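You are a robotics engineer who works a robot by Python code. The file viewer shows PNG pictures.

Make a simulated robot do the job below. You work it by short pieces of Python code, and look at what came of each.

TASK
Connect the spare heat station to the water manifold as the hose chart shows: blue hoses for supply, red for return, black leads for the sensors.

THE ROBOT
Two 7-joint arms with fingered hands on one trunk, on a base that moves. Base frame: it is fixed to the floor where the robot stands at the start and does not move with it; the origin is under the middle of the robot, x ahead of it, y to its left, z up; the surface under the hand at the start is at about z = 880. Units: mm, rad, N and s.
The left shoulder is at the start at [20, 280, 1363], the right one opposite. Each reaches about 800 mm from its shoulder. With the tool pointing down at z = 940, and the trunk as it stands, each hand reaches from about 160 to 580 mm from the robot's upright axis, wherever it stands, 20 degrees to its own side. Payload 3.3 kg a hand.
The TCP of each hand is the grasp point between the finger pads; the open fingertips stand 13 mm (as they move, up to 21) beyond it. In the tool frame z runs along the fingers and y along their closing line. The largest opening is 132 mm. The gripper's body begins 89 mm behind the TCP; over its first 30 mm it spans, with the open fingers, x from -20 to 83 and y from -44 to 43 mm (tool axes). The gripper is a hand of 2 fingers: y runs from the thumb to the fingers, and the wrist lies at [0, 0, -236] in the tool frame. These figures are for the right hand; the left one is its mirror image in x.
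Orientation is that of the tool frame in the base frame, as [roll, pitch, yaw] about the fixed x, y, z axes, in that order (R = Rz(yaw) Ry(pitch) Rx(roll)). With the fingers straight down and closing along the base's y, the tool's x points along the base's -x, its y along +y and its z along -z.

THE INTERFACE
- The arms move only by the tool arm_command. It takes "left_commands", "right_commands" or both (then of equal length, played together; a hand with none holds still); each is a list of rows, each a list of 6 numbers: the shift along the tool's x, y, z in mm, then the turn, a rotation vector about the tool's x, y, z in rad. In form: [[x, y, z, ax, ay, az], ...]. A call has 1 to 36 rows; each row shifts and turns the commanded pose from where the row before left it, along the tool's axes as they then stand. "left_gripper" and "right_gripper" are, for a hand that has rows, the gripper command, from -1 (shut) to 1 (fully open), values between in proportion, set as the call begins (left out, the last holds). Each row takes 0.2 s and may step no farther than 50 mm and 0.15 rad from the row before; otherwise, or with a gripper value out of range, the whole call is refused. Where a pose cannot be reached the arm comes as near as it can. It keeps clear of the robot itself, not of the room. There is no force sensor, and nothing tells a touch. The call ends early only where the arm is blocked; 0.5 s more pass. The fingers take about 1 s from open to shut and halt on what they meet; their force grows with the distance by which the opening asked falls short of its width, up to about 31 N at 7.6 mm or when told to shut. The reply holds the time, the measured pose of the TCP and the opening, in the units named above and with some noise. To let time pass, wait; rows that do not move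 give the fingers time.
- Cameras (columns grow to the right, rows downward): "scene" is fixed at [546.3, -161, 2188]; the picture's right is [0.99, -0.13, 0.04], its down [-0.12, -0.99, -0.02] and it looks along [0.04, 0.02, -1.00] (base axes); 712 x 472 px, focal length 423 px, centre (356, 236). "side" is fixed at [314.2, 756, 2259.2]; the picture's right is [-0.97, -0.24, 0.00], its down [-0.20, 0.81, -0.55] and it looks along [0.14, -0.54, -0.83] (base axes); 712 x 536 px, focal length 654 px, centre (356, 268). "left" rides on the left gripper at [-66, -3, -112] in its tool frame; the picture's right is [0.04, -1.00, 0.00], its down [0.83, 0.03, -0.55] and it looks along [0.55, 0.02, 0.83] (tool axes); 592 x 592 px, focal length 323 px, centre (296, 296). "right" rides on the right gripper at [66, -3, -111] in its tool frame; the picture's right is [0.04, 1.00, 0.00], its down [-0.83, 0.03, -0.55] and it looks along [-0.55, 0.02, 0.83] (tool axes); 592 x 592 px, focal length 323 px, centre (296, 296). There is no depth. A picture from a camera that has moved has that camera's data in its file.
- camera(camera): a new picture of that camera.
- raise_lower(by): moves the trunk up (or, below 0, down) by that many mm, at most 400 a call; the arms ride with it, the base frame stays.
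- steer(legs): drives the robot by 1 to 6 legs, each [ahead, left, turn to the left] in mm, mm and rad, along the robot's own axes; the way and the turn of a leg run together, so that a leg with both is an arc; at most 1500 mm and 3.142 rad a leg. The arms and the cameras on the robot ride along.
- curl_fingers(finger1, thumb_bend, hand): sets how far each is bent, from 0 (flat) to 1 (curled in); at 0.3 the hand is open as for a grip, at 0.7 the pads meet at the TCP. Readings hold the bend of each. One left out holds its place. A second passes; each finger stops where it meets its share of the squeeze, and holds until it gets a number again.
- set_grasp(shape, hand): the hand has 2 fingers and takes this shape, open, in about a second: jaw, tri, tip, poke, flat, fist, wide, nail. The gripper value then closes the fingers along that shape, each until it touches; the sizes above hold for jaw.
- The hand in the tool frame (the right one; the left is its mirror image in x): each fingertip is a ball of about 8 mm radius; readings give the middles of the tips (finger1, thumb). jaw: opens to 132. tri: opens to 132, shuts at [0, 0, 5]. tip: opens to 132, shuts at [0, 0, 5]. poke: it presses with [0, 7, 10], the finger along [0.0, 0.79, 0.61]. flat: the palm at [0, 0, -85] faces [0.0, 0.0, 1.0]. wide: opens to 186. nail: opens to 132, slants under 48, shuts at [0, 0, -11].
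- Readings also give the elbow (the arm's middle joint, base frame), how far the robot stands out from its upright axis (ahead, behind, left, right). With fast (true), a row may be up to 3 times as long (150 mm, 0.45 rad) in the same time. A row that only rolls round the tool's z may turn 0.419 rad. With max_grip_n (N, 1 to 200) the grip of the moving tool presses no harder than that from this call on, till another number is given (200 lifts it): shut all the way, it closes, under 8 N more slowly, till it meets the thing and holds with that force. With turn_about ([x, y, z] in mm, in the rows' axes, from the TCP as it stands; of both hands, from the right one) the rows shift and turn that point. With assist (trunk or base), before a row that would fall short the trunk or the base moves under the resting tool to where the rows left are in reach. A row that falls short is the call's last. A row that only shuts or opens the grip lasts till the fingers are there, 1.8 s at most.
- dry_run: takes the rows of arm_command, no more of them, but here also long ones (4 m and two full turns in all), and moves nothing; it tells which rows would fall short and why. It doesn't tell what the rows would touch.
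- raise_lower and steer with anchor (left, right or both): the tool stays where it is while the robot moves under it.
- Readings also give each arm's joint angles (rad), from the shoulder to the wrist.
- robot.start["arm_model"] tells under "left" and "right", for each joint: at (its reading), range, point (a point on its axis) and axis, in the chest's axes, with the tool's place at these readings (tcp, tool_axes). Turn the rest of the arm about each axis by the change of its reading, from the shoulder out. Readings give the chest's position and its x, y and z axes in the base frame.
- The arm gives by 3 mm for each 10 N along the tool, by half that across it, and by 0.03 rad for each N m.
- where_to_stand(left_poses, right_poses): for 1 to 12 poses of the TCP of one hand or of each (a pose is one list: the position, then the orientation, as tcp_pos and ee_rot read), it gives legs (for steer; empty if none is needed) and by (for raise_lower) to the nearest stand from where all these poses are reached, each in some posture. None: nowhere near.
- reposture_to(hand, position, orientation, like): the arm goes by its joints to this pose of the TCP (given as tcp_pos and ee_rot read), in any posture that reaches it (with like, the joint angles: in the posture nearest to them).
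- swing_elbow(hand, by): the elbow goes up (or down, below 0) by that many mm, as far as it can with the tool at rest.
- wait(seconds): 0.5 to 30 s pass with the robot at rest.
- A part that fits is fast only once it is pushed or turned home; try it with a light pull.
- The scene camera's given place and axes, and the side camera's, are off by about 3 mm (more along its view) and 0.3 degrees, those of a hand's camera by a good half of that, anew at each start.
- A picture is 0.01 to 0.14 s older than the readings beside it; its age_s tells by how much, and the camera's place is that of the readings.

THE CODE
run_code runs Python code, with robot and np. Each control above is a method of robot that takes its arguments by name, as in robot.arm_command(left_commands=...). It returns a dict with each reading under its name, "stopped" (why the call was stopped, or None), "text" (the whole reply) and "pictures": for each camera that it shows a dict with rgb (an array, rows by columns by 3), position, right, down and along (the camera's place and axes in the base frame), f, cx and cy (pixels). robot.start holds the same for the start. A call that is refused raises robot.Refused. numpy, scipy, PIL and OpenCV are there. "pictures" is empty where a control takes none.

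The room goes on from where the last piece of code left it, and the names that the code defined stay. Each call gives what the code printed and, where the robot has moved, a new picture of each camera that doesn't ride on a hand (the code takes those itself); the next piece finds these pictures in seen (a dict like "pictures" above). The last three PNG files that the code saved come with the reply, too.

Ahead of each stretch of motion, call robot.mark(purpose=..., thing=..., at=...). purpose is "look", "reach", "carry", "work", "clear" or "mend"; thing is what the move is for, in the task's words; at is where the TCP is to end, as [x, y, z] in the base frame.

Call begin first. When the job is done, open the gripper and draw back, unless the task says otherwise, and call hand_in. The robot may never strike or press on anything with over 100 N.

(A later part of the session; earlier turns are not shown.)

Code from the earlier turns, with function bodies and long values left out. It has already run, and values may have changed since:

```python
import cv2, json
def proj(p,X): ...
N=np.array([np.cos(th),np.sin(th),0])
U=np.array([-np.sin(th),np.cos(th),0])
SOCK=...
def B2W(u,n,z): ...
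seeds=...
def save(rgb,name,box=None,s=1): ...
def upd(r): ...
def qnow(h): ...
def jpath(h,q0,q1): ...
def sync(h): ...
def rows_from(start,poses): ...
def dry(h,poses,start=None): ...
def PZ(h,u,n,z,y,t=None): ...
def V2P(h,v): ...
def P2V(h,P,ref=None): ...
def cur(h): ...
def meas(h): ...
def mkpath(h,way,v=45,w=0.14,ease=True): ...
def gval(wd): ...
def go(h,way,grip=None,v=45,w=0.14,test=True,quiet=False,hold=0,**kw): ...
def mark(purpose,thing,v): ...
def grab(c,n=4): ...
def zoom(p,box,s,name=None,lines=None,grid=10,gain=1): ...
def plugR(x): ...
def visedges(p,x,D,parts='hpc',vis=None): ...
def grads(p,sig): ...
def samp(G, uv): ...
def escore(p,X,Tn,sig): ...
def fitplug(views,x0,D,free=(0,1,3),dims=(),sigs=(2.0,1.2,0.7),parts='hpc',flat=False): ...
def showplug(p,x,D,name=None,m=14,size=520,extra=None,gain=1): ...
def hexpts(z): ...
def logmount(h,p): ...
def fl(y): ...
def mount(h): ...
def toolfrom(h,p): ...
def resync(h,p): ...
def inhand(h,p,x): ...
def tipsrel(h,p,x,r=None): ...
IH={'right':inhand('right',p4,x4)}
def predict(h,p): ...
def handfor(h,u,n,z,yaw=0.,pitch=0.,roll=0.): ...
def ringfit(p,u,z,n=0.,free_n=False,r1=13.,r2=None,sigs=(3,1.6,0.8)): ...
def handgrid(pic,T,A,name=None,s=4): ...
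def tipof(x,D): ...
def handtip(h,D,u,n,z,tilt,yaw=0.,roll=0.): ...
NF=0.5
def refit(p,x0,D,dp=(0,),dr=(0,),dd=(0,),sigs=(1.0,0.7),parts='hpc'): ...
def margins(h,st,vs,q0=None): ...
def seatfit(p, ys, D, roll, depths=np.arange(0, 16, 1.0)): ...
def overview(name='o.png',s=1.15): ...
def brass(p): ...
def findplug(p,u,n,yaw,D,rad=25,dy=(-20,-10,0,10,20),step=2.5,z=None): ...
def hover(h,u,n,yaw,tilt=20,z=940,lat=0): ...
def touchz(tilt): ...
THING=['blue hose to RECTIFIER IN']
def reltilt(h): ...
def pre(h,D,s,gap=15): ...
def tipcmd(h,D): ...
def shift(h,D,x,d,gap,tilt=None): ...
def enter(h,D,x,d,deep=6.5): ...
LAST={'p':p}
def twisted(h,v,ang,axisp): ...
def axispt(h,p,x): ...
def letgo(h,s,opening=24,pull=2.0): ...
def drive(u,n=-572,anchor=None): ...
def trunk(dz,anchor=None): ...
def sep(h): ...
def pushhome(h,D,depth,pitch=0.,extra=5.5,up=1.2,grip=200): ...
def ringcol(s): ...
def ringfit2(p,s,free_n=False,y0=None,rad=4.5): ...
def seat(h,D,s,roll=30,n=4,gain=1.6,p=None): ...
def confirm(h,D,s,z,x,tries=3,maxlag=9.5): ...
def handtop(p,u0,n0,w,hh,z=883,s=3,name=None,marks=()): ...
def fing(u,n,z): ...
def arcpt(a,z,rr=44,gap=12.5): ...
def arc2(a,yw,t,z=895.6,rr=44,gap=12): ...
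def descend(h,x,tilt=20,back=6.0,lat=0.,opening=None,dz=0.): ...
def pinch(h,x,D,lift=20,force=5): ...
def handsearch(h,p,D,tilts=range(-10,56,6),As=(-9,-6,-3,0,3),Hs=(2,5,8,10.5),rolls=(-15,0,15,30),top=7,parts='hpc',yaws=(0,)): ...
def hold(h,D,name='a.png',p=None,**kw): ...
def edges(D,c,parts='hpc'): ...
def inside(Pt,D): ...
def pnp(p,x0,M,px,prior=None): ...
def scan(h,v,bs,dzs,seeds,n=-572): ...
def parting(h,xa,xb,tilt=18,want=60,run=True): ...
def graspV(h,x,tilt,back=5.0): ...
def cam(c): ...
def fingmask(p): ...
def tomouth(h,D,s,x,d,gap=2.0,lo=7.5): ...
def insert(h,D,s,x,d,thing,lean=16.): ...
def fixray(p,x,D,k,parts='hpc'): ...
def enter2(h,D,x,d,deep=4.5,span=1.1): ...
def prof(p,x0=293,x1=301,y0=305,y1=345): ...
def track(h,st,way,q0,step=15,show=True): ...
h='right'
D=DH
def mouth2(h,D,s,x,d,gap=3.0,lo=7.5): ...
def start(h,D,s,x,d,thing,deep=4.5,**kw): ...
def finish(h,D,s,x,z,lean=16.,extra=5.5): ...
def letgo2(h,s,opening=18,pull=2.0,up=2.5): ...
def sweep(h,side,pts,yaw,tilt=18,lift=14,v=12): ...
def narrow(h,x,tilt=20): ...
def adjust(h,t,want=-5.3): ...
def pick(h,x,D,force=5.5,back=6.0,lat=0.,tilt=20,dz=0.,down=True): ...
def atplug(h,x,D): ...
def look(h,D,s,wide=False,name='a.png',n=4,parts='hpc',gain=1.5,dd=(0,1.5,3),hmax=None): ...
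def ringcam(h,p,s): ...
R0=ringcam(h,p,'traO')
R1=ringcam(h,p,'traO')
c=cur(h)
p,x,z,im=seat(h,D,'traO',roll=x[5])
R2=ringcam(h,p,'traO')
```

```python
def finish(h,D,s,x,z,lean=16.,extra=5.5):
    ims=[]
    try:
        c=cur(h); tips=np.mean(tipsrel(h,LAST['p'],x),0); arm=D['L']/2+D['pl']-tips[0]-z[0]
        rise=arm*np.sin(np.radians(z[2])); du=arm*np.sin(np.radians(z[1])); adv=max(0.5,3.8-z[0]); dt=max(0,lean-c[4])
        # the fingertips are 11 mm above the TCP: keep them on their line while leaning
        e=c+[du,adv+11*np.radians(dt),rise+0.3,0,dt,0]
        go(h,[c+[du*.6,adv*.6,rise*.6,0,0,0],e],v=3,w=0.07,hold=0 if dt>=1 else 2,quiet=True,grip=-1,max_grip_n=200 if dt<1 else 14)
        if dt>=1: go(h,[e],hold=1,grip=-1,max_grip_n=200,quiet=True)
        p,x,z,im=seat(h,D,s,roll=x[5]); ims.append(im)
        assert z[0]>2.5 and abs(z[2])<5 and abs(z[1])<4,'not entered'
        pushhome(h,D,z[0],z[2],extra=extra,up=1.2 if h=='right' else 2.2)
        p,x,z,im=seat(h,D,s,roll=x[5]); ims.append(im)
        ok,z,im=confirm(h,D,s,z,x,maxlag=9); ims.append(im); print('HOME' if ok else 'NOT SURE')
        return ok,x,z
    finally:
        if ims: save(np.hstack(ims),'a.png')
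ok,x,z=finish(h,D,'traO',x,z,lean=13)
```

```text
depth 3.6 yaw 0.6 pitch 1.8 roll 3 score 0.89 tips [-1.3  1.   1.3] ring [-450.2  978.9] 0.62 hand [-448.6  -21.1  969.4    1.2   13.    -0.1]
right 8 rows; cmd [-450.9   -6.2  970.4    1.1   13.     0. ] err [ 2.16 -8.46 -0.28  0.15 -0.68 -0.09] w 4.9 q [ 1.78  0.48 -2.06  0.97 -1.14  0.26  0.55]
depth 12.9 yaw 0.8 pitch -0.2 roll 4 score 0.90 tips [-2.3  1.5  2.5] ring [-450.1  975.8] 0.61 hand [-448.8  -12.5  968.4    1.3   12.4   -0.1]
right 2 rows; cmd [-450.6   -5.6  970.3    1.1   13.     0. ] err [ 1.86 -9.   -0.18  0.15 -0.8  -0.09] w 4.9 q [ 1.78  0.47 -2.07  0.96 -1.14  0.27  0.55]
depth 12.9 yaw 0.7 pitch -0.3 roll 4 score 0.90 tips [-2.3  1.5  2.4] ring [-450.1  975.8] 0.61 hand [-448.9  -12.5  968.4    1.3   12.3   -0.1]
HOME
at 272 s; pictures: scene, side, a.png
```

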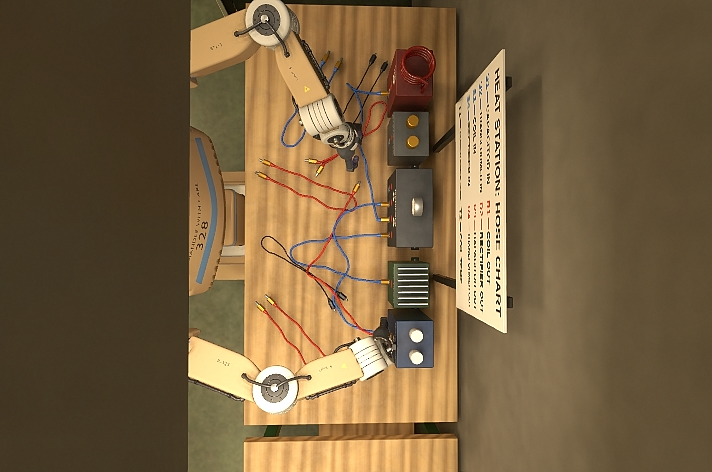

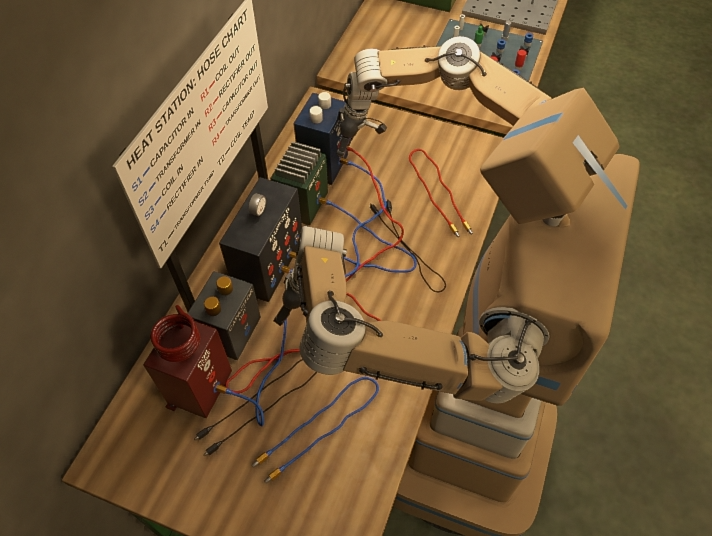

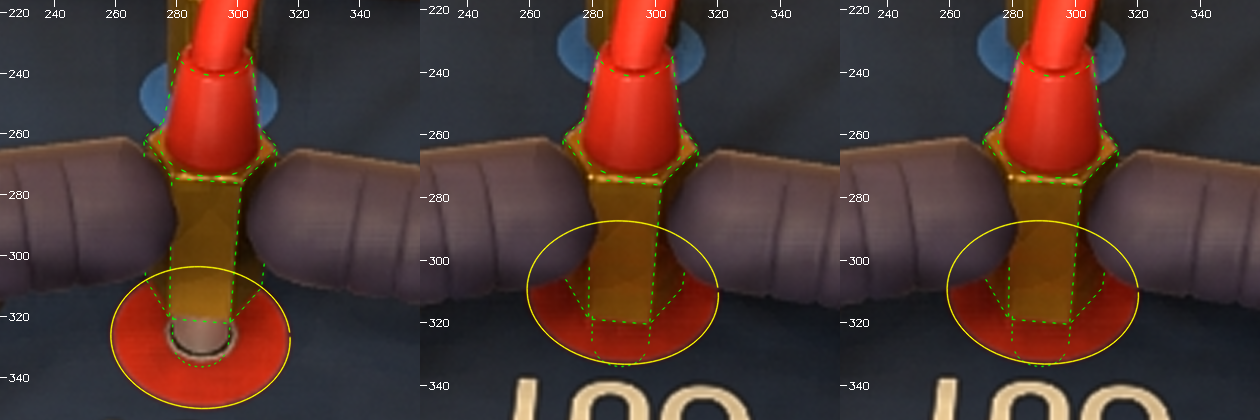

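```python
g=letgo2(h,'traO',opening=24,up=1.0)
go(h,[g+[0,-8,22,0,0,0],[-420,-110,1045,15,18,0]],v=30)
THING[0]='red hose plug for R4'; hv=hover(h,-12,-97,58,20,945); mark('reach',THING[0],hv)
drive(100)
go(h,[[-90,-115,1010,45,20,0],hv],v=40,grip=gval(25))
p=fingmask(grab(h,3)); x,s=findplug(p,-12,-97,58,D,rad=18); print(x.round(1),s)
save(np.hstack([showplug(p,x,D,size=592,m=60,gain=1.3),np.clip(p['rgb']*1.3,0,255).astype(np.uint8)]),'a.png')
```

```text
pull: hand moved [-0.1  0.8 -1.2] lag 3.3
sep 40.8 err [2.1 0.7 2. ]
right 6 rows; cmd [-420. -110. 1045.   15.   18.    0.] err [ 2.83  0.6   1.1  -0.12 -0.01 -0.14] w 24.0 q [ 2.04  0.84 -1.92  1.83 -1.25  0.08  0.74]
stand [ 102.67 -574.46 -102.5     0.01]
right 9 rows; cmd [-10.3 -95.9 945.   58.   20.    0. ] err [-1.39 -2.07 -1.6   0.03 -0.   -0.09] w 24.0 q [ 1.72  0.38 -1.93  1.54 -0.92  0.07  0.19]
[-15.5 -95.2 886.8  62.    0.    0.1] 0.6129563462289584
at 281 s; pictures: scene, side, a.png
```

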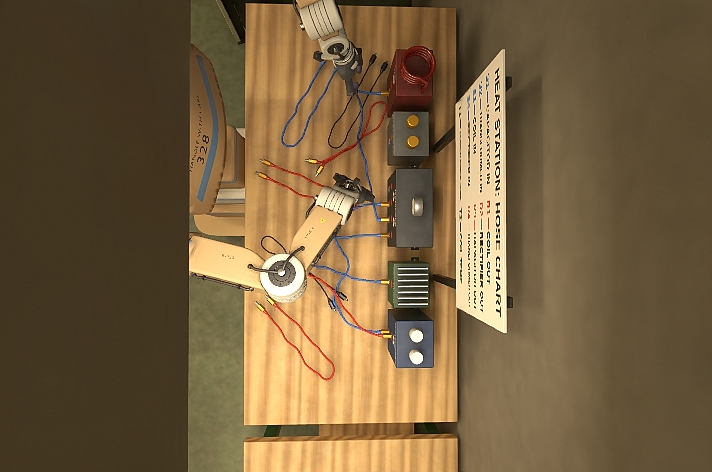

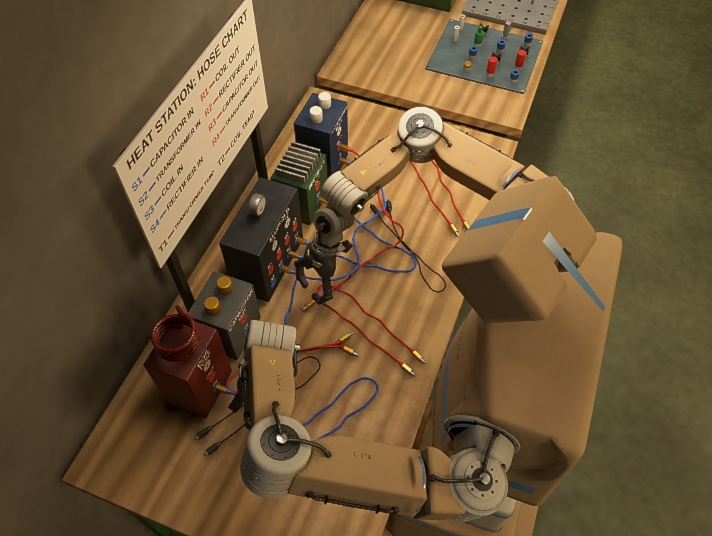

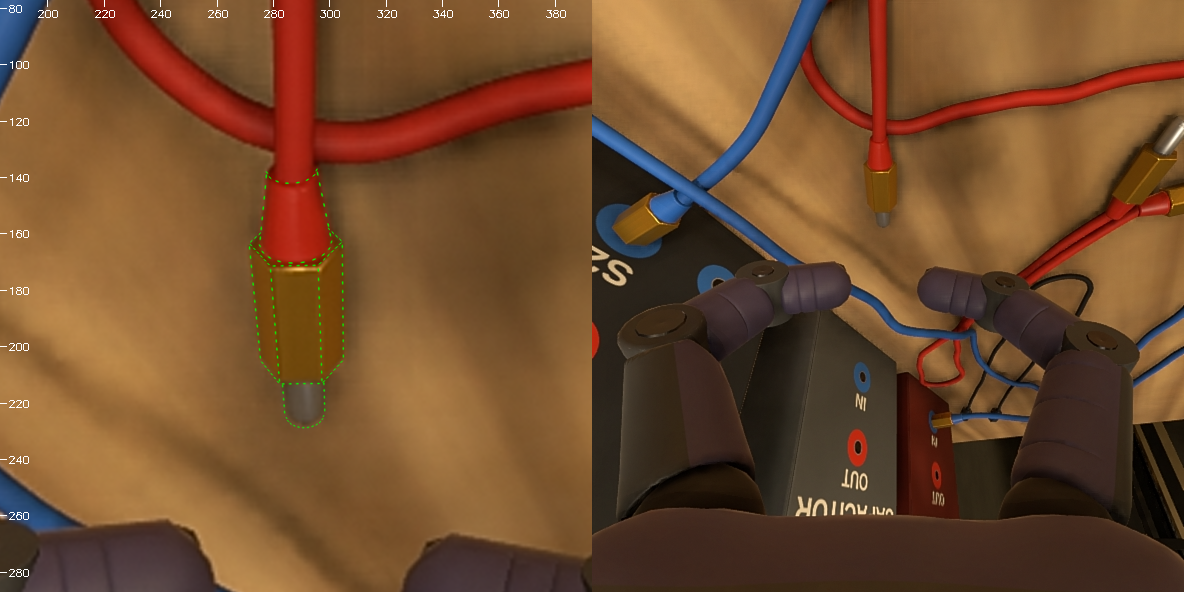

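```python
descend(h,x,tilt=12,back=5.5)
x1,t,im=atplug(h,x,D); p=grab(h,2)
save(np.hstack([cv2.resize(im,(592,592)),np.clip(p['rgb']*1.3,0,255).astype(np.uint8)]),'a.png')
```

```text
right 5 rows; cmd [-18.1 -97.1 877.1  62.   12.    0. ] err [ 0.48  0.68  0.33 -0.14  0.15 -0.31] w 24.9 q [ 1.61  0.22 -2.03  1.3  -0.93  0.13  0.06]
at plug [-12.  -94.2 886.8  61.9  -2.3  -0.5] 0.61 tips [-7.2  1.5  1.8] (free [-7.2  1.5  1.8] 0.61 ) z 877.4 [[-0.2, 20.1, -11.2], [0.1, -20.7, -11.3]]
at 283 s; pictures: scene, side, a.png
```

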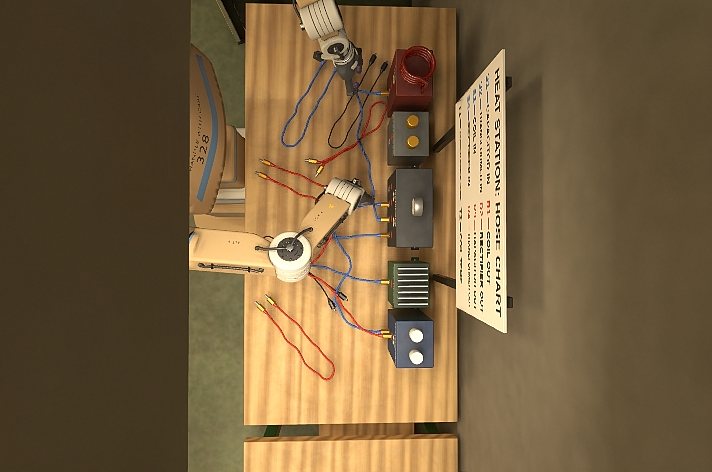

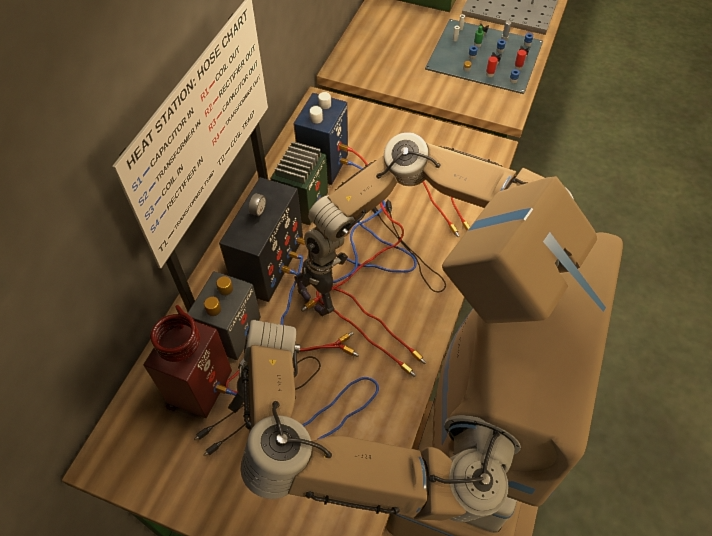

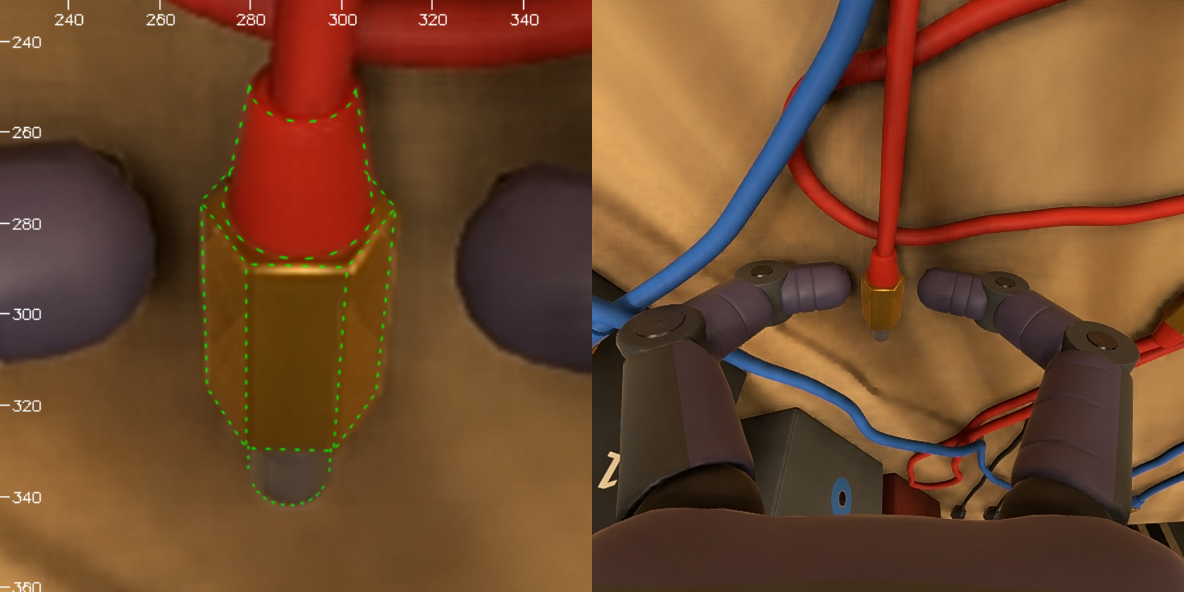

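```python
def pinch(h,x,D,lift=20,force=5.5,wait=3):
    g=cur(h); z6=[[0.]*6]
    r=upd(robot.arm_command(**{h+'_commands':z6*2,h+'_gripper':-1},max_grip_n=force)); ss=[round(sep(h),1)]
    r=upd(robot.arm_command(**{h+'_commands':z6*wait})); ss.append(round(sep(h),1))
    if ss[-1]>30.2: r=upd(robot.arm_command(**{h+'_commands':z6*2})); ss.append(round(sep(h),1))
    p0=fingmask(grab(h,1)); IH[h]=inhand(h,p0,x)
    g[2]+=lift; mark('carry',THING[0],g)
    r=go(h,[g],v=7,quiet=True,grip=-1,max_grip_n=force+1.5); print('sep',ss,round(sep(h),1))
    return hold(h,D)
p,x,im=pinch(h,x1,D)
```

```text
sep [30.2, 27.5] 28.2
held: plug [ -9.6 -92.1 888.5  65.4 -45.1  -1.3] score [0.88, 0.87, 0.8] rel tilt [57.2, 55.7, 56.0] rel yaw 3.1 tips [-21.    0.    5.2]
at 286 s; pictures: scene, side, a.png
```

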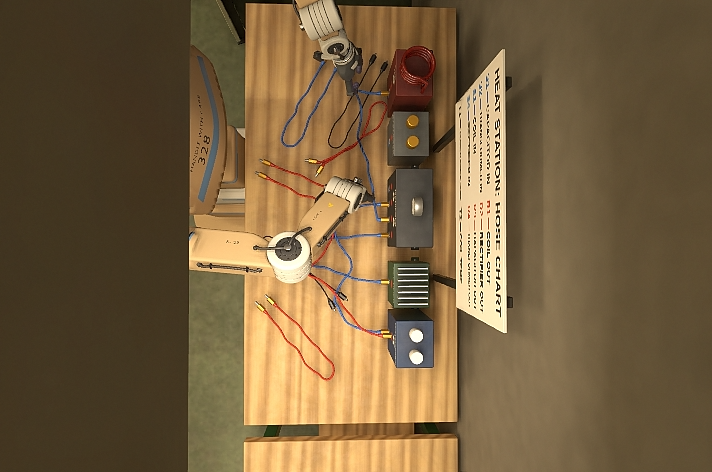

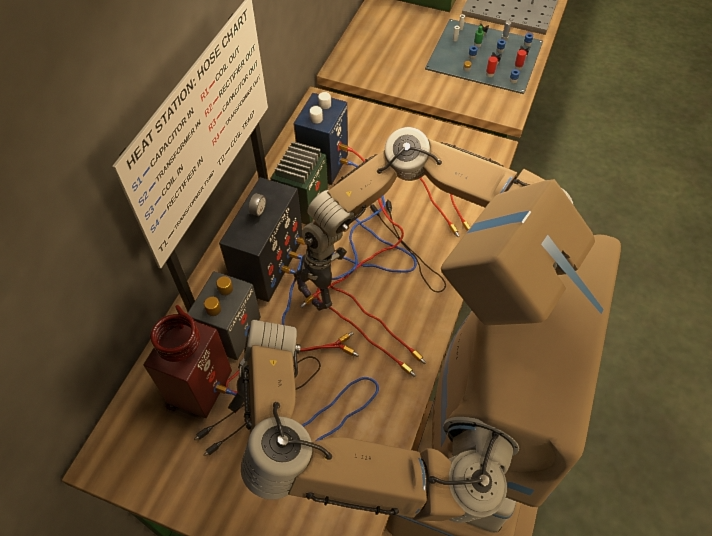

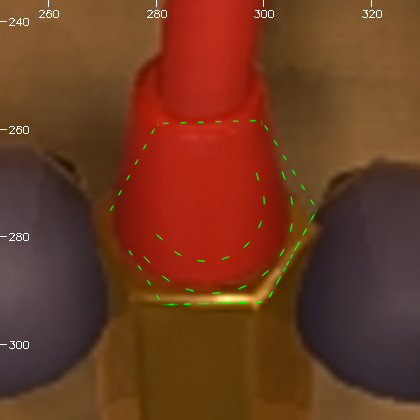

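```python
def hold(h,D,name='a.png',p=None,x0=None,**kw):
    p=p or fingmask(grab(h,3)); tv=P2V(h,toolfrom(h,p))
    out=handsearch(h,p,D,tilts=range(-10,45,6),top=5,**kw)+refit(p,predict(h,p) if x0 is None else x0,D,(-4,0,4),(0,),(0,),sigs=(1.5,1.0,0.7))
    def ok(x):
        t=np.mean(tipsrel(h,p,x),0); return -12<t[0]<8 and -4<t[2]<10.5 and tv[4]-x[4]<46
    out=sorted([(s-(0 if ok(x) else 1),x) for s,x in out],key=lambda a:-a[0])
    s,x=out[0]; x[5]=(x[5]+30)%60-30; IH[h]=inhand(h,p,x)
    print('held: plug',x.round(1),'score',[round(float(o[0]),2) for o in out[:3]],'rel tilt',[round(float(tv[4]-o[1][4]),1) for o in out[:3]],'rel yaw',round(x[3]-tv[3],1),'tips',np.mean(tipsrel(h,p,x),0).round(1))
    im=showplug(p,x,D,size=420,m=20,gain=1.3)
    if name: save(im,name)
    return p,x,im
p,x,im=hold(h,D,x0=x1+[0,0,19,0,0,0])
```

```text
held: plug [-15.2 -94.1 907.6  64.1  -5.8   3.1] score [0.71, 0.7, 0.7] rel tilt [17.9, 17.9, 17.9] rel yaw 1.9 tips [-5.   0.4 -1. ]
at 286 s; pictures: a.png
```

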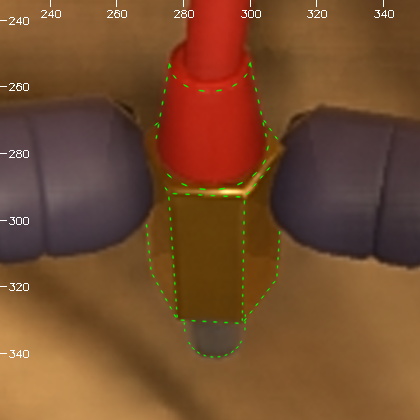

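```python
g=handtip(h,D,SOCK['R4'][0],NF-18,SOCK['R4'][1],14); mark('carry',THING[0],g)
go(h,[[-25,-110,945,60,13,0],[-95,-155,990,28,14,0],[-152,-110,985,3,14,0],g+[0,-8,2,0,0,0],g],v=30,w=0.12,grip=-1,max_grip_n=15)
p,x,d,im=look(h,D,'R4',wide=True,name=None)
save(np.hstack([cv2.resize(im,(592,592)),np.clip(p['rgb']*1.4,0,255).astype(np.uint8)]),'a.png')
```

```text
right 15 rows; cmd [-156.3  -45.9  966.9   -1.9   14.     0. ] err [ 1.11  0.17 -1.39 -0.03 -0.31 -0.14] w 8.2 q [ 1.82  0.45 -1.99  1.35 -1.17  0.08  0.97]
score 0.96 tip-hole [  1.  -19.8   3.4] off ray [ 0.5 -9. ] yaw 1.5 pitch 2.5 roll 16 rel 11.2 tips [-4.4  0.6 -1.2] raw h -1.1 ring [-158.3  976.4] -3.9 0.51 hand [-155.6  -46.8  966.7   -1.8   13.7   -0.1]
at 290 s; pictures: scene, side, a.png
```

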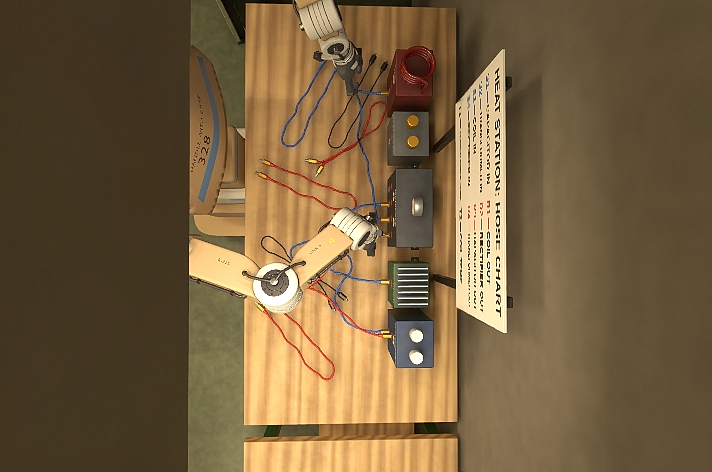

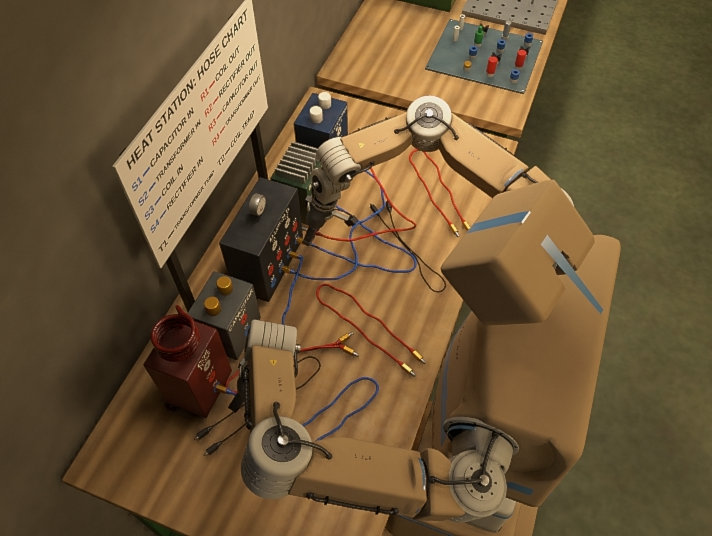

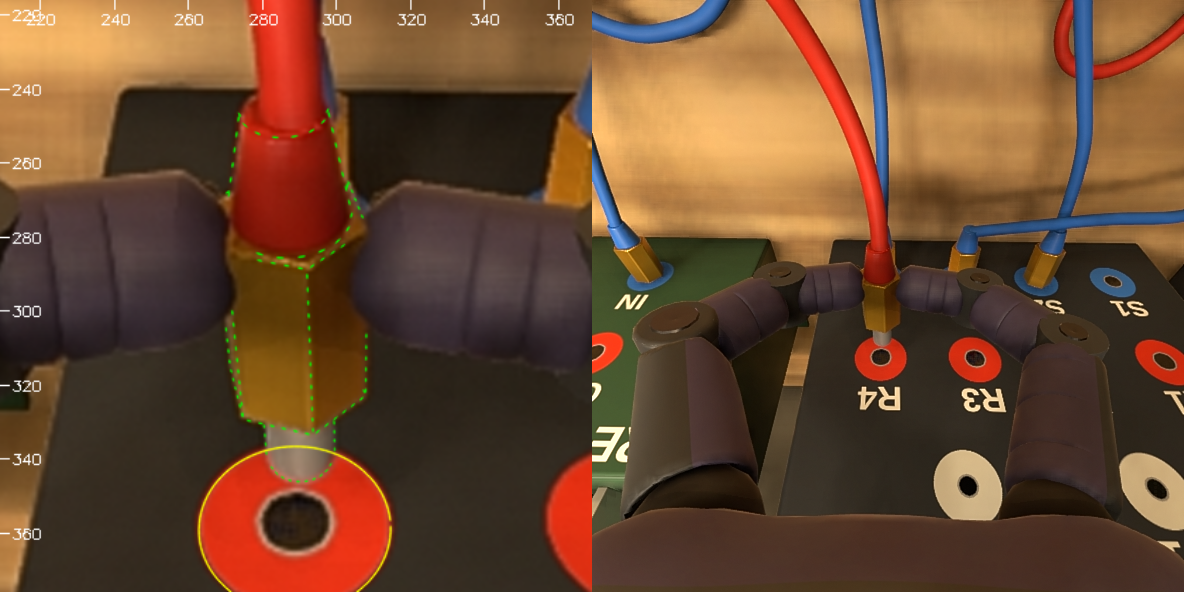

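```python
def ringcol(s): return 'b' if s[0]=='S' or s[-1]=='I' else 'r' if s[0]=='R' or s[-1]=='O' else 'w'
NB={('right','r'):2.6,('right','b'):1.0,('left','b'):-0.7,('left','r'):1.0,('right','w'):0.,('left','w'):0.}
def look(h,D,s,wide=False,name='a.png',n=4,parts='hpc',gain=1.5,dd=(0,1.5,3),hmax=None):
    cam(h); p=fingmask(grab(h,n)); x0=predict(h,p); tv=P2V(h,toolfrom(h,p))
    res=refit(p,x0,D,(0,),(0,),dd if h=='left' else (-1.5,0,1.5),parts=parts)
    if wide: rt=tv[4]-x0[4]; res+=handsearch(h,p,D,tilts=np.arange(max(-12,rt-24),min(44,rt+13),6),parts=parts,top=5); res.sort(key=lambda a:-a[0])
    s_,x=res[0]; h0=np.mean(tipsrel(h,p,x),0)[2]
    k=float(np.clip(((hmax or (4.7 if h=='left' else 5.2))-h0)/0.8,-4,0 if h=='right' else -1.5))
    x=fixray(p,x,D,k,parts)
    x[5]=(x[5]+30)%60-30; IH[h]=inhand(h,p,x)
    ys,sc,X=ringfit2(p,s,rad=6); y2,sc2,_=ringfit2(p,s,free_n=True,y0=ys,rad=0.1)
    hole=np.array([ys[0],ys[2],ys[1]]); r_=B2W(*hole)-p['position']; LAST['ray']=np.array([r_@U,r_@N,r_[2]])/(r_@N)
    dn=y2[2]+NB[h,ringcol(s)]-NF
    if abs(dn)<3.5: hole=hole+LAST['ray']*dn*0.5
    d=tipof(x,D)-hole; LAST['p']=p
    print('score %.2f tip-hole'%s_,d.round(1),'off ray',(d-LAST['ray']*d[1])[[0,2]].round(1),'yaw %.1f pitch %.1f roll %.0f rel %.1f'%(x[3],x[4],x[5],tv[4]-x[4]),'tips',np.mean(tipsrel(h,p,x),0).round(1),'raw h %.1f'%h0,'ring',ys[:2].round(1),round(y2[2],1),round(sc,2),'hand',tv.round(1))
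    im=showplug(p,x,D,size=420,m=30,extra=[(X,(255,255,0))],gain=gain)
    if name: save(im,name)
    return p,x,d,im
def enter2(h,D,x,d,deep=4.5,span=1.4):
    c=cur(h); s=-LAST['ray'][2]; base=c-np.r_[d,0,0,0]
    tips=np.mean(tipsrel(h,LAST['p'],x),0); arm=D['L']/2+D['pl']-tips[0]-2; rise=arm*np.sin(np.radians(x[4]))
    way=[]
    if d[1]<-span-0.3: way.append(base+[0,-span,span*s,0,0,0])
    way+=[base+[0,span,-span*s,0,0,0],base+[0,span+1.5,-span*s*0.8,0,0,0],base+[0,deep,0.25*rise-0.3,0,0,0]]
    return go(h,way,v=2.5,hold=1)
def holepic(h,s,p,size=420,gain=1.9):
    uv=proj(p,B2W(SOCK[s][0],NF,SOCK[s][1])); a,b=int(uv[0]),int(uv[1])
    return cv2.resize(zoom(p,(a-38,b-45,a+38,b+31),size/76,None,[],grid=20,gain=gain),(size,size))
def start(h,D,s,x,d,thing,deep=5.0,**kw):
    THING[0]=thing; ims=[]
    try:
        p,x,d,im=mouth2(h,D,s,x,d,**kw); ims.append(im)
        assert abs(d[0])<2.5 and abs(d[2]-1.3)<3 and -6.5<d[1]<-0.5 and abs(x[4])<10,'off'
        enter2(h,D,x,d,deep=deep)
        p,x,z,im=seat(h,D,s,roll=x[5]); ims+=[im,holepic(h,s,p)]; LAST['p']=p
        return p,x,z
    finally:
        if ims: save(np.hstack(ims),'a.png')
p,x,d,im=look(h,D,'R4',name=None)
p,x,z=start(h,D,'R4',x,d,THING[0],lo=2.5)
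```

```text
score 0.96 tip-hole [  1.  -19.1   2.9] off ray [ 0.5 -9. ] yaw 1.5 pitch 2.4 roll 16 rel 11.3 tips [-4.4  0.6 -1.2] raw h -1.2 ring [-158.3  976.4] -3.8 0.51 hand [-155.6  -46.8  966.7   -1.8   13.7   -0.1]
score 0.92 tip-hole [-0.2 -2.2  2.1] off ray [-0.3  0.5] yaw 0.1 pitch 3.6 roll 15 rel 10.6 tips [-4.8  0.8 -0.9] raw h -0.9 ring [-158.2  976.7] -1.6 0.56 hand [-155.7  -29.   965.1   -3.4   14.3    0. ]
right 6 rows; cmd [-156.3  -22.5  963.3   -3.4   14.1    0. ] err [-0.14  1.44 -0.24 -0.12  0.2  -0.03] w 8.8 q [ 1.79  0.37 -2.    1.18 -1.15  0.12  0.91]
depth 2.4 yaw -0.8 pitch 2.9 roll 17 score 0.91 tips [-3.4  0.8 -1. ] ring [-160.   975.8] 0.55 hand [-157.1  -23.1  962.3   -3.5   14.3   -0. ]
at 292 s; pictures: scene, side, a.png
```

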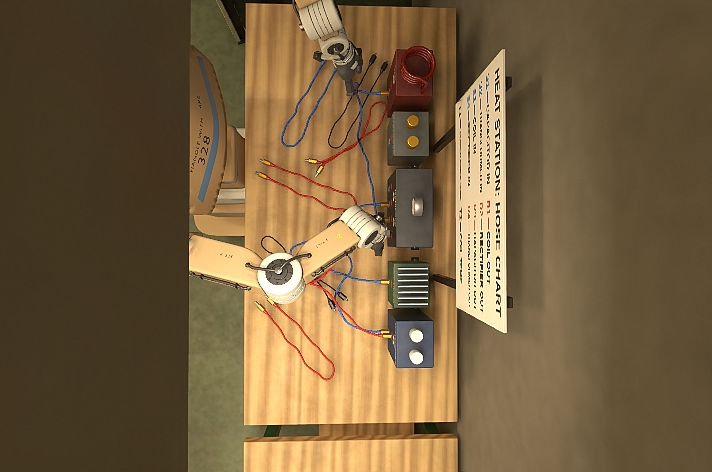

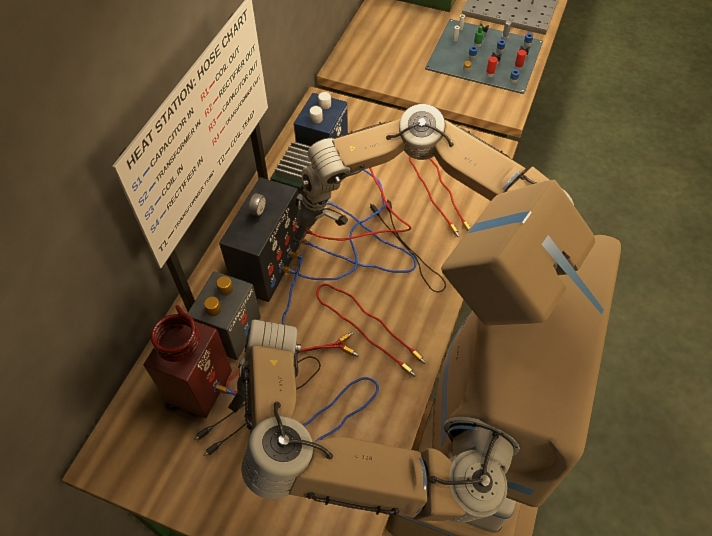

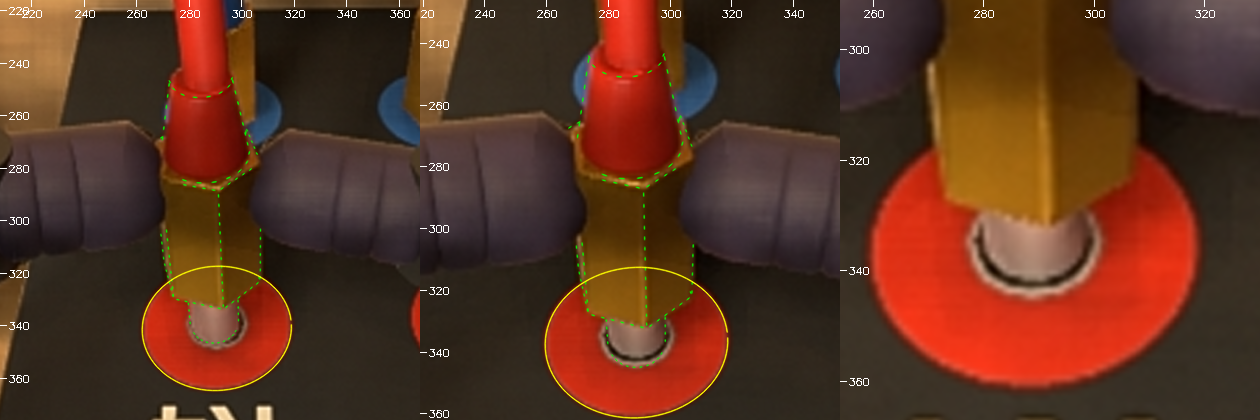

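```python
ok,x,z=finish(h,D,'R4',x,z,lean=14)
```

```text
depth 4.7 yaw -2.3 pitch 0.1 roll 17 score 0.87 tips [-3.2  1.5 -1.4] ring [-158.9  975.5] 0.56 hand [-156.2  -20.2  962.4   -3.4   14.2   -0.1]
right 7 rows; cmd [-156.7   -6.3  966.3   -3.4   14.1    0. ] err [-0.95 -5.78 -3.85  0.17 -0.31 -0.03] w 8.3 q [ 1.78  0.31 -2.03  1.04 -1.15  0.18  0.84]
depth 13.0 yaw -2.3 pitch -1.2 roll 16 score 0.87 tips [-3.   1.5 -1. ] ring [-159.1  977.3] 0.57 hand [-156.7  -11.8  964.9   -3.3   13.8   -0.2]
right 2 rows; cmd [-157.6   -4.1  965.8   -3.4   14.1    0. ] err [ 0.85 -5.57 -1.41  0.11 -0.31 -0.03] w 8.3 q [ 1.78  0.3  -2.04  1.02 -1.15  0.19  0.83]
depth 13.3 yaw -1.9 pitch -1.2 roll 17 score 0.89 tips [-1.5  1.3 -1.6] ring [-159.3  976.2] 0.57 hand [-157.1  -10.6  963.7   -3.2   13.7   -0.2]
HOME
at 295 s; pictures: scene, side, a.png
```

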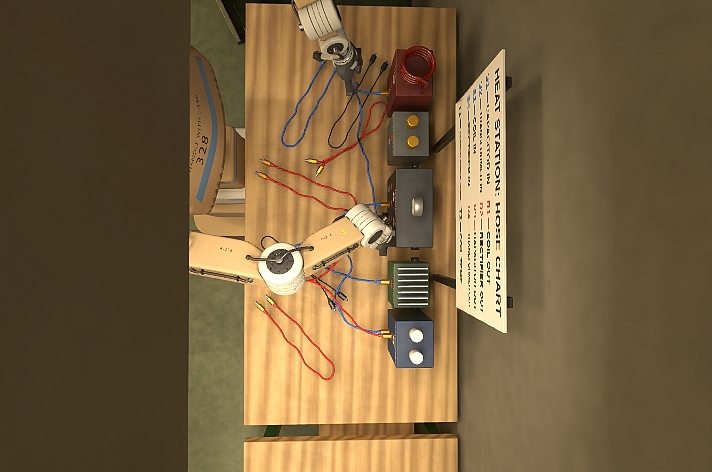

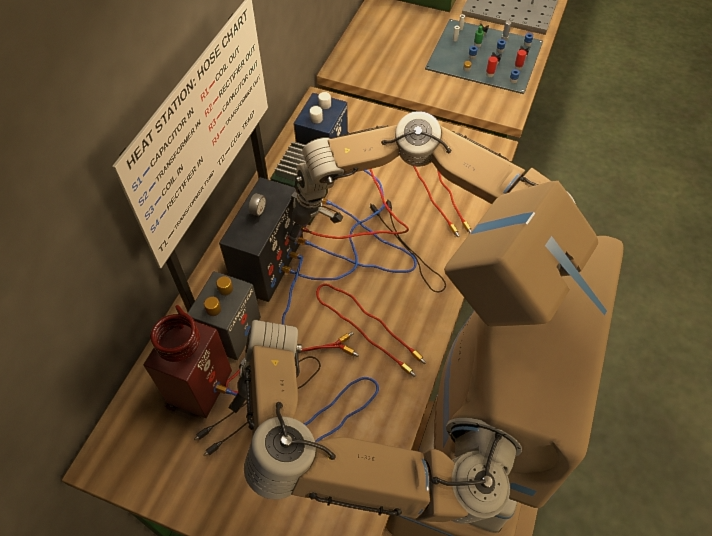

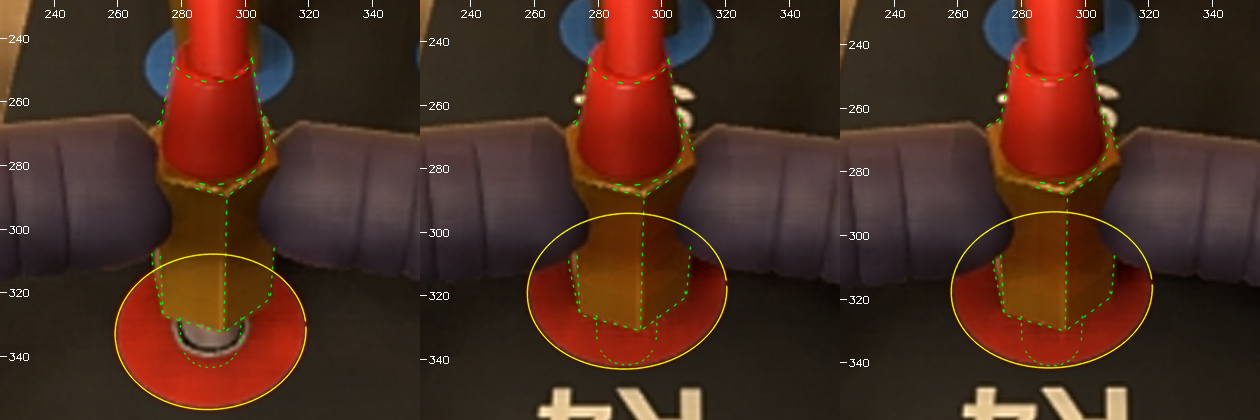

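```python
g=letgo2(h,'R4',opening=24,up=1.0)
go(h,[g+[0,-8,22,0,0,0],[-190,-150,1070,5,18,0]],v=30)
overview()
bs=[-160,-80,0,50,100,150]; dzs=[-140,-100,-60]; sd=seeds['left']+[qnow('left')]
for nm,v in (('p1',[372,-151,880,62,18,0]),('p2',[400,-205,880,65,18,0]),('capI',[121,-10,915,0,16,0]),('S1',[-19,-10,915,0,16,0])):
    print(nm); q_=scan('left',v,bs,dzs,sd); print(q_[1,2].round(2),q_[1,4].round(2))
print(cur('left').round(1),qnow('left').round(2))
```

```text
pull: hand moved [ 0.1 -0.3  0.2] lag 2.2
sep 39.9 err [ 0.3  1.1 -1.4]
right 9 rows; cmd [-190. -150. 1070.    5.   18.    0.] err [-0.6   0.47  1.    0.11 -0.07 -0.2 ] w 23.8 q [ 2.22  0.8  -1.98  2.06 -1.29  0.12  1.16]
p1
   b   -160   -80     0    50   100   150
-140   0.26  0.25  0.25  0.26  0.26  0.26
-100   0.33  0.29  0.27  0.27  0.26  0.25
 -60   0.40  0.34  0.30  0.29  0.27  0.25
[ 1.69  0.59 -2.18  1.66 -1.19 -0.21  2.14] [ 1.7   0.27 -2.21  1.62 -1.2  -0.11  2.42]
p2
   b   -160   -80     0    50   100   150
-140   0.22  0.21  0.22  0.23  0.24  0.24
-100   0.30  0.26  0.24  0.24  0.25  0.24
 -60   0.40  0.32  0.28  0.26  0.25  0.24
[ 1.72  0.75 -2.22  1.9  -1.22 -0.31  2.27] [ 1.73  0.39 -2.24  1.9  -1.22 -0.21  2.61]
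capI
   b   -160   -80     0    50   100   150
-140   0.40  0.39  0.30  0.16  0.04 -1.00
-100   0.43  0.41  0.31  0.18  0.03 -1.00
 -60   0.47  0.44  0.30  0.17 -1.00 -1.00
[ 1.13 -0.09 -0.47  0.61 -1.13 -1.25 -0.08] [ 1.14 -0.37 -0.42  0.41 -0.36 -1.31 -0.67]
S1
   b   -160   -80     0    50   100   150
-140   0.38  0.14 -1.00 -1.00 -1.00 -1.00
-100   0.36  0.15 -1.00 -1.00 -1.00 -1.00
 -60   0.36  0.14 -1.00 -1.00 -1.00 -1.00
[ 1.21 -0.4  -0.25  0.2   0.16 -1.24 -1.11] [ 1.22 -0.4  -0.29  0.14 -0.02 -1.24 -0.78]
[ 278.3  -92.6 1007.9   -9.7   17.8    0.1] [ 1.89  0.37 -1.85  1.65 -1.24 -0.01  1.11]
at 300 s; pictures: scene, side, o.png
```

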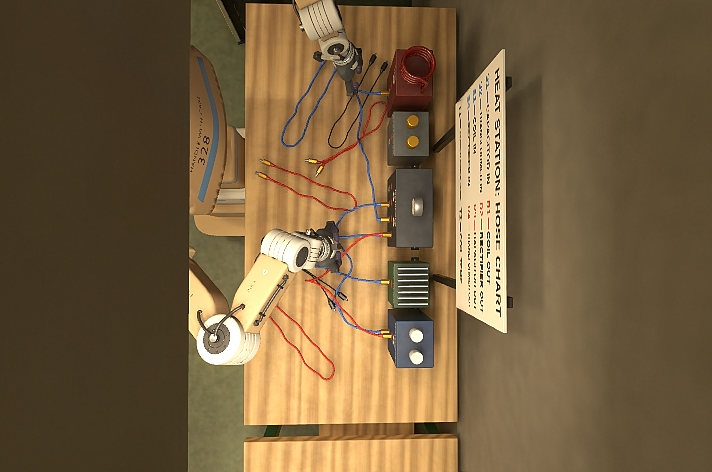

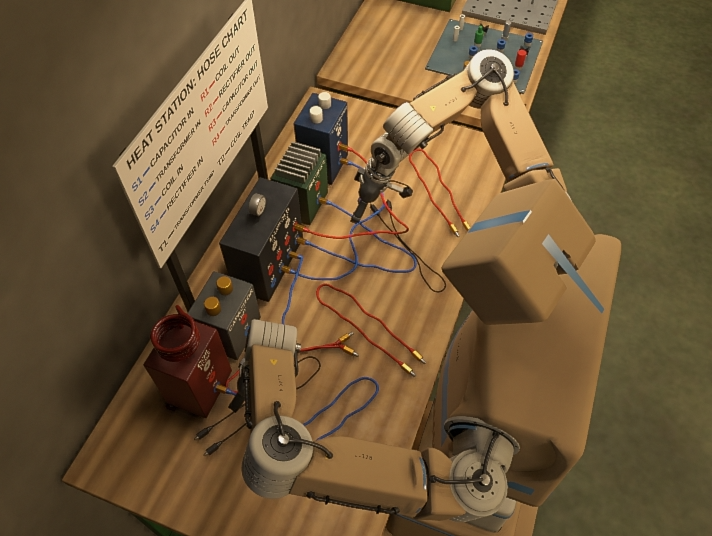

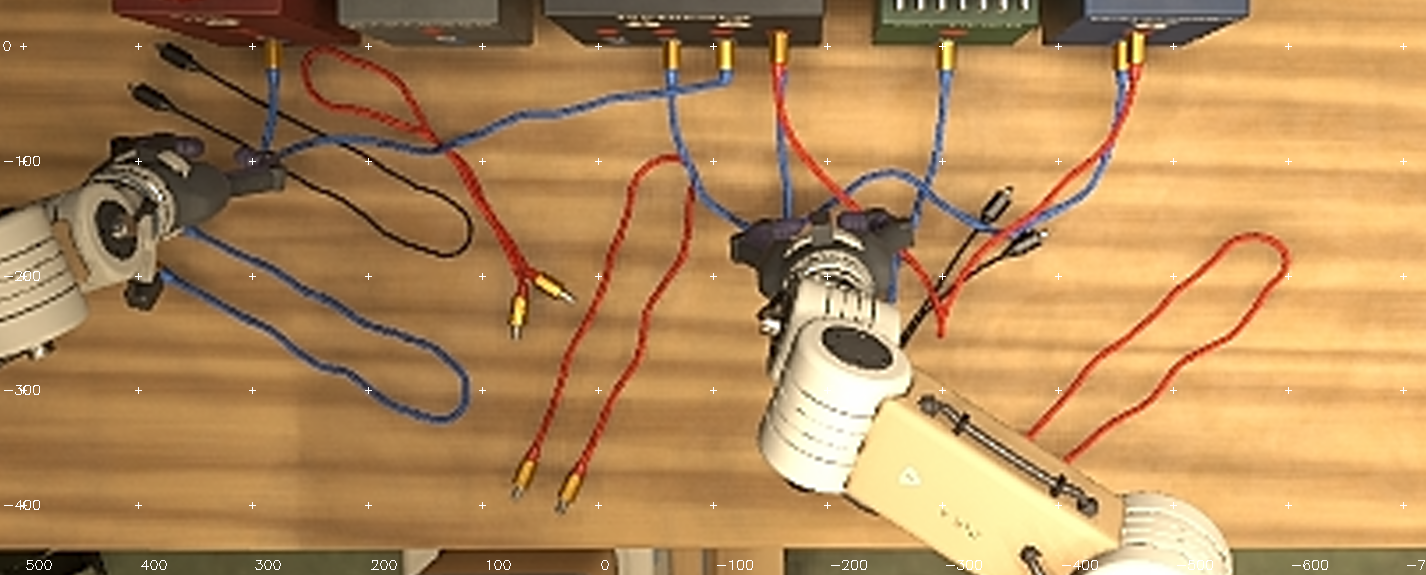

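```python
h='left'; THING[0]='blue hose plug for S1'
fw,lf=fl(62); hv=[*(np.array([372,-151])-lf*20+fw*2),948,62,18,0]; mark('reach',THING[0],hv)
drive(-160,anchor='left'); print(cur('left').round(1),qnow('left').round(2),cur('right').round(1))
go(h,[[330,-115,990,30,18,0],hv],v=35,w=0.14,grip=gval(76))
p=fingmask(grab(h,3)); xa,sa=findplug(p,372,-151,62,D,rad=15); xb,sb=findplug(p,394,-191,62,D,rad=15); print(xa.round(1),sa,xb.round(1),sb,sep(h))
save(np.hstack([showplug(p,xa,D,size=592,m=40,gain=1.3),np.clip(p['rgb']*1.3,0,255).astype(np.uint8)]),'a.png')
```

```text
stand [-162.82 -571.37 -108.9     0.01]
[ 277.6  -93.3 1006.7   -9.5   17.8    0.1] [ 1.98  0.99 -2.    1.53 -1.18  0.11  0.37] [-453.5 -145.6 1070.8    5.2   18.    -0.2]
left 11 rows; cmd [ 364.4 -132.4  948.    62.    18.     0. ] err [-1.55 -0.11  0.7  -0.08 -0.18 -0.03] w 76.3 q [ 1.82  0.94 -2.    1.43 -1.34 -0.14  1.54]
[ 368.6 -149.   886.8   61.9    0.    -2.2] 0.7508580521398095 [ 389.5 -188.5  886.8   60.7    0.    -2. ] 0.8033168348879592 92.3
at 310 s; pictures: scene, side, a.png
```

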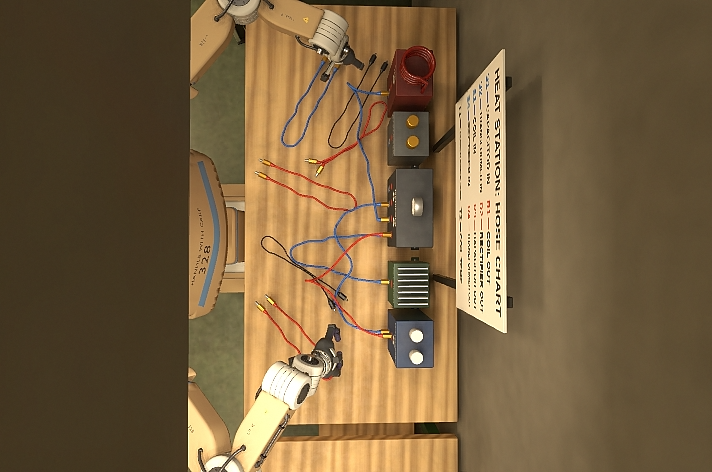

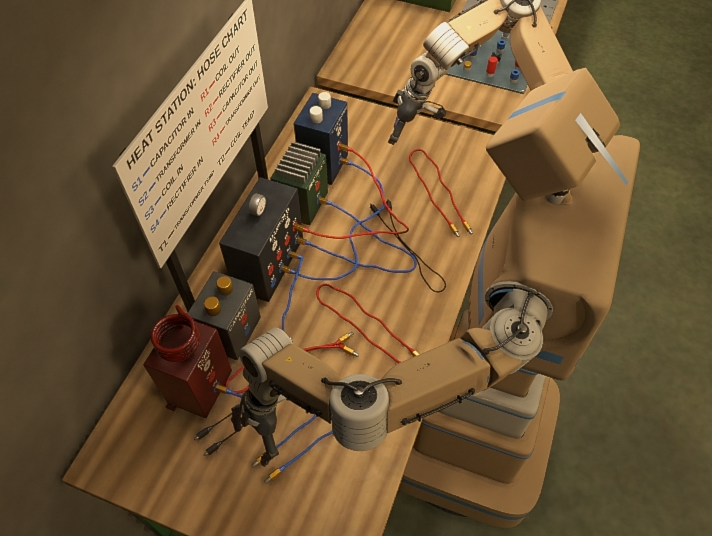

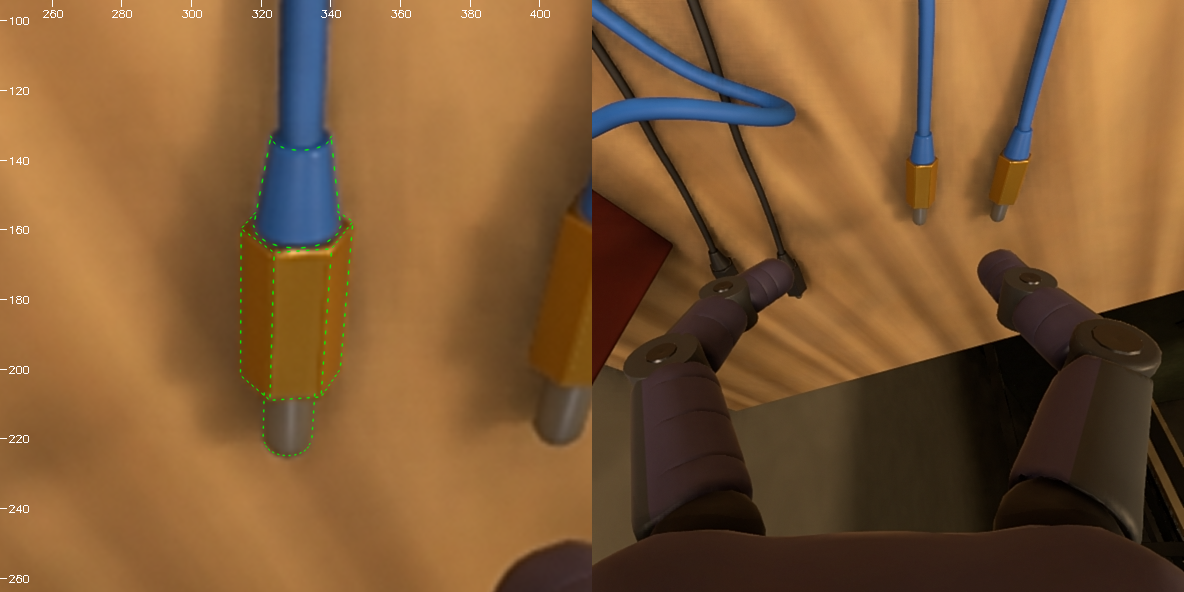

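```python
fw,lf=fl(xa[3]); sp=(xb-xa)[:2]@lf
sweep(h,+1,[xa[:2]+lf*sp/2-fw*3,xa[:2]+lf*47-fw*3],xa[3])
p,x=narrow(h,xa,tilt=15)
descend(h,x,tilt=15,back=6.0)
x1,t,im=atplug(h,x,D); p=grab(h,2)
save(np.hstack([cv2.resize(im,(592,592)),np.clip(p['rgb']*1.3,0,255).astype(np.uint8)]),'a.png')
```

```text
z 898.7 897.4
[ 369.1 -150.5  886.8   61.7    0.    -3.9] 0.76 sep 47.0
left 2 rows; cmd [ 366.3 -152.   877.4   61.7   15.     0. ] err [-0.65  0.22  2.08  0.08 -0.16  0.03] w 22.5 q [ 1.64  0.97 -2.02  1.4  -1.15 -0.16  1.5 ]
at plug [ 367.4 -148.7  886.8   61.7   -0.1   -3.7] 0.71 tips [-5.2 -0.8  2.4] (free [-7.2 -0.5  4.4] 0.71 ) z 879.5 [[-0.4, 20.2, -11.3], [0.5, -19.8, -12.3]]
at 314 s; pictures: scene, side, a.png
```

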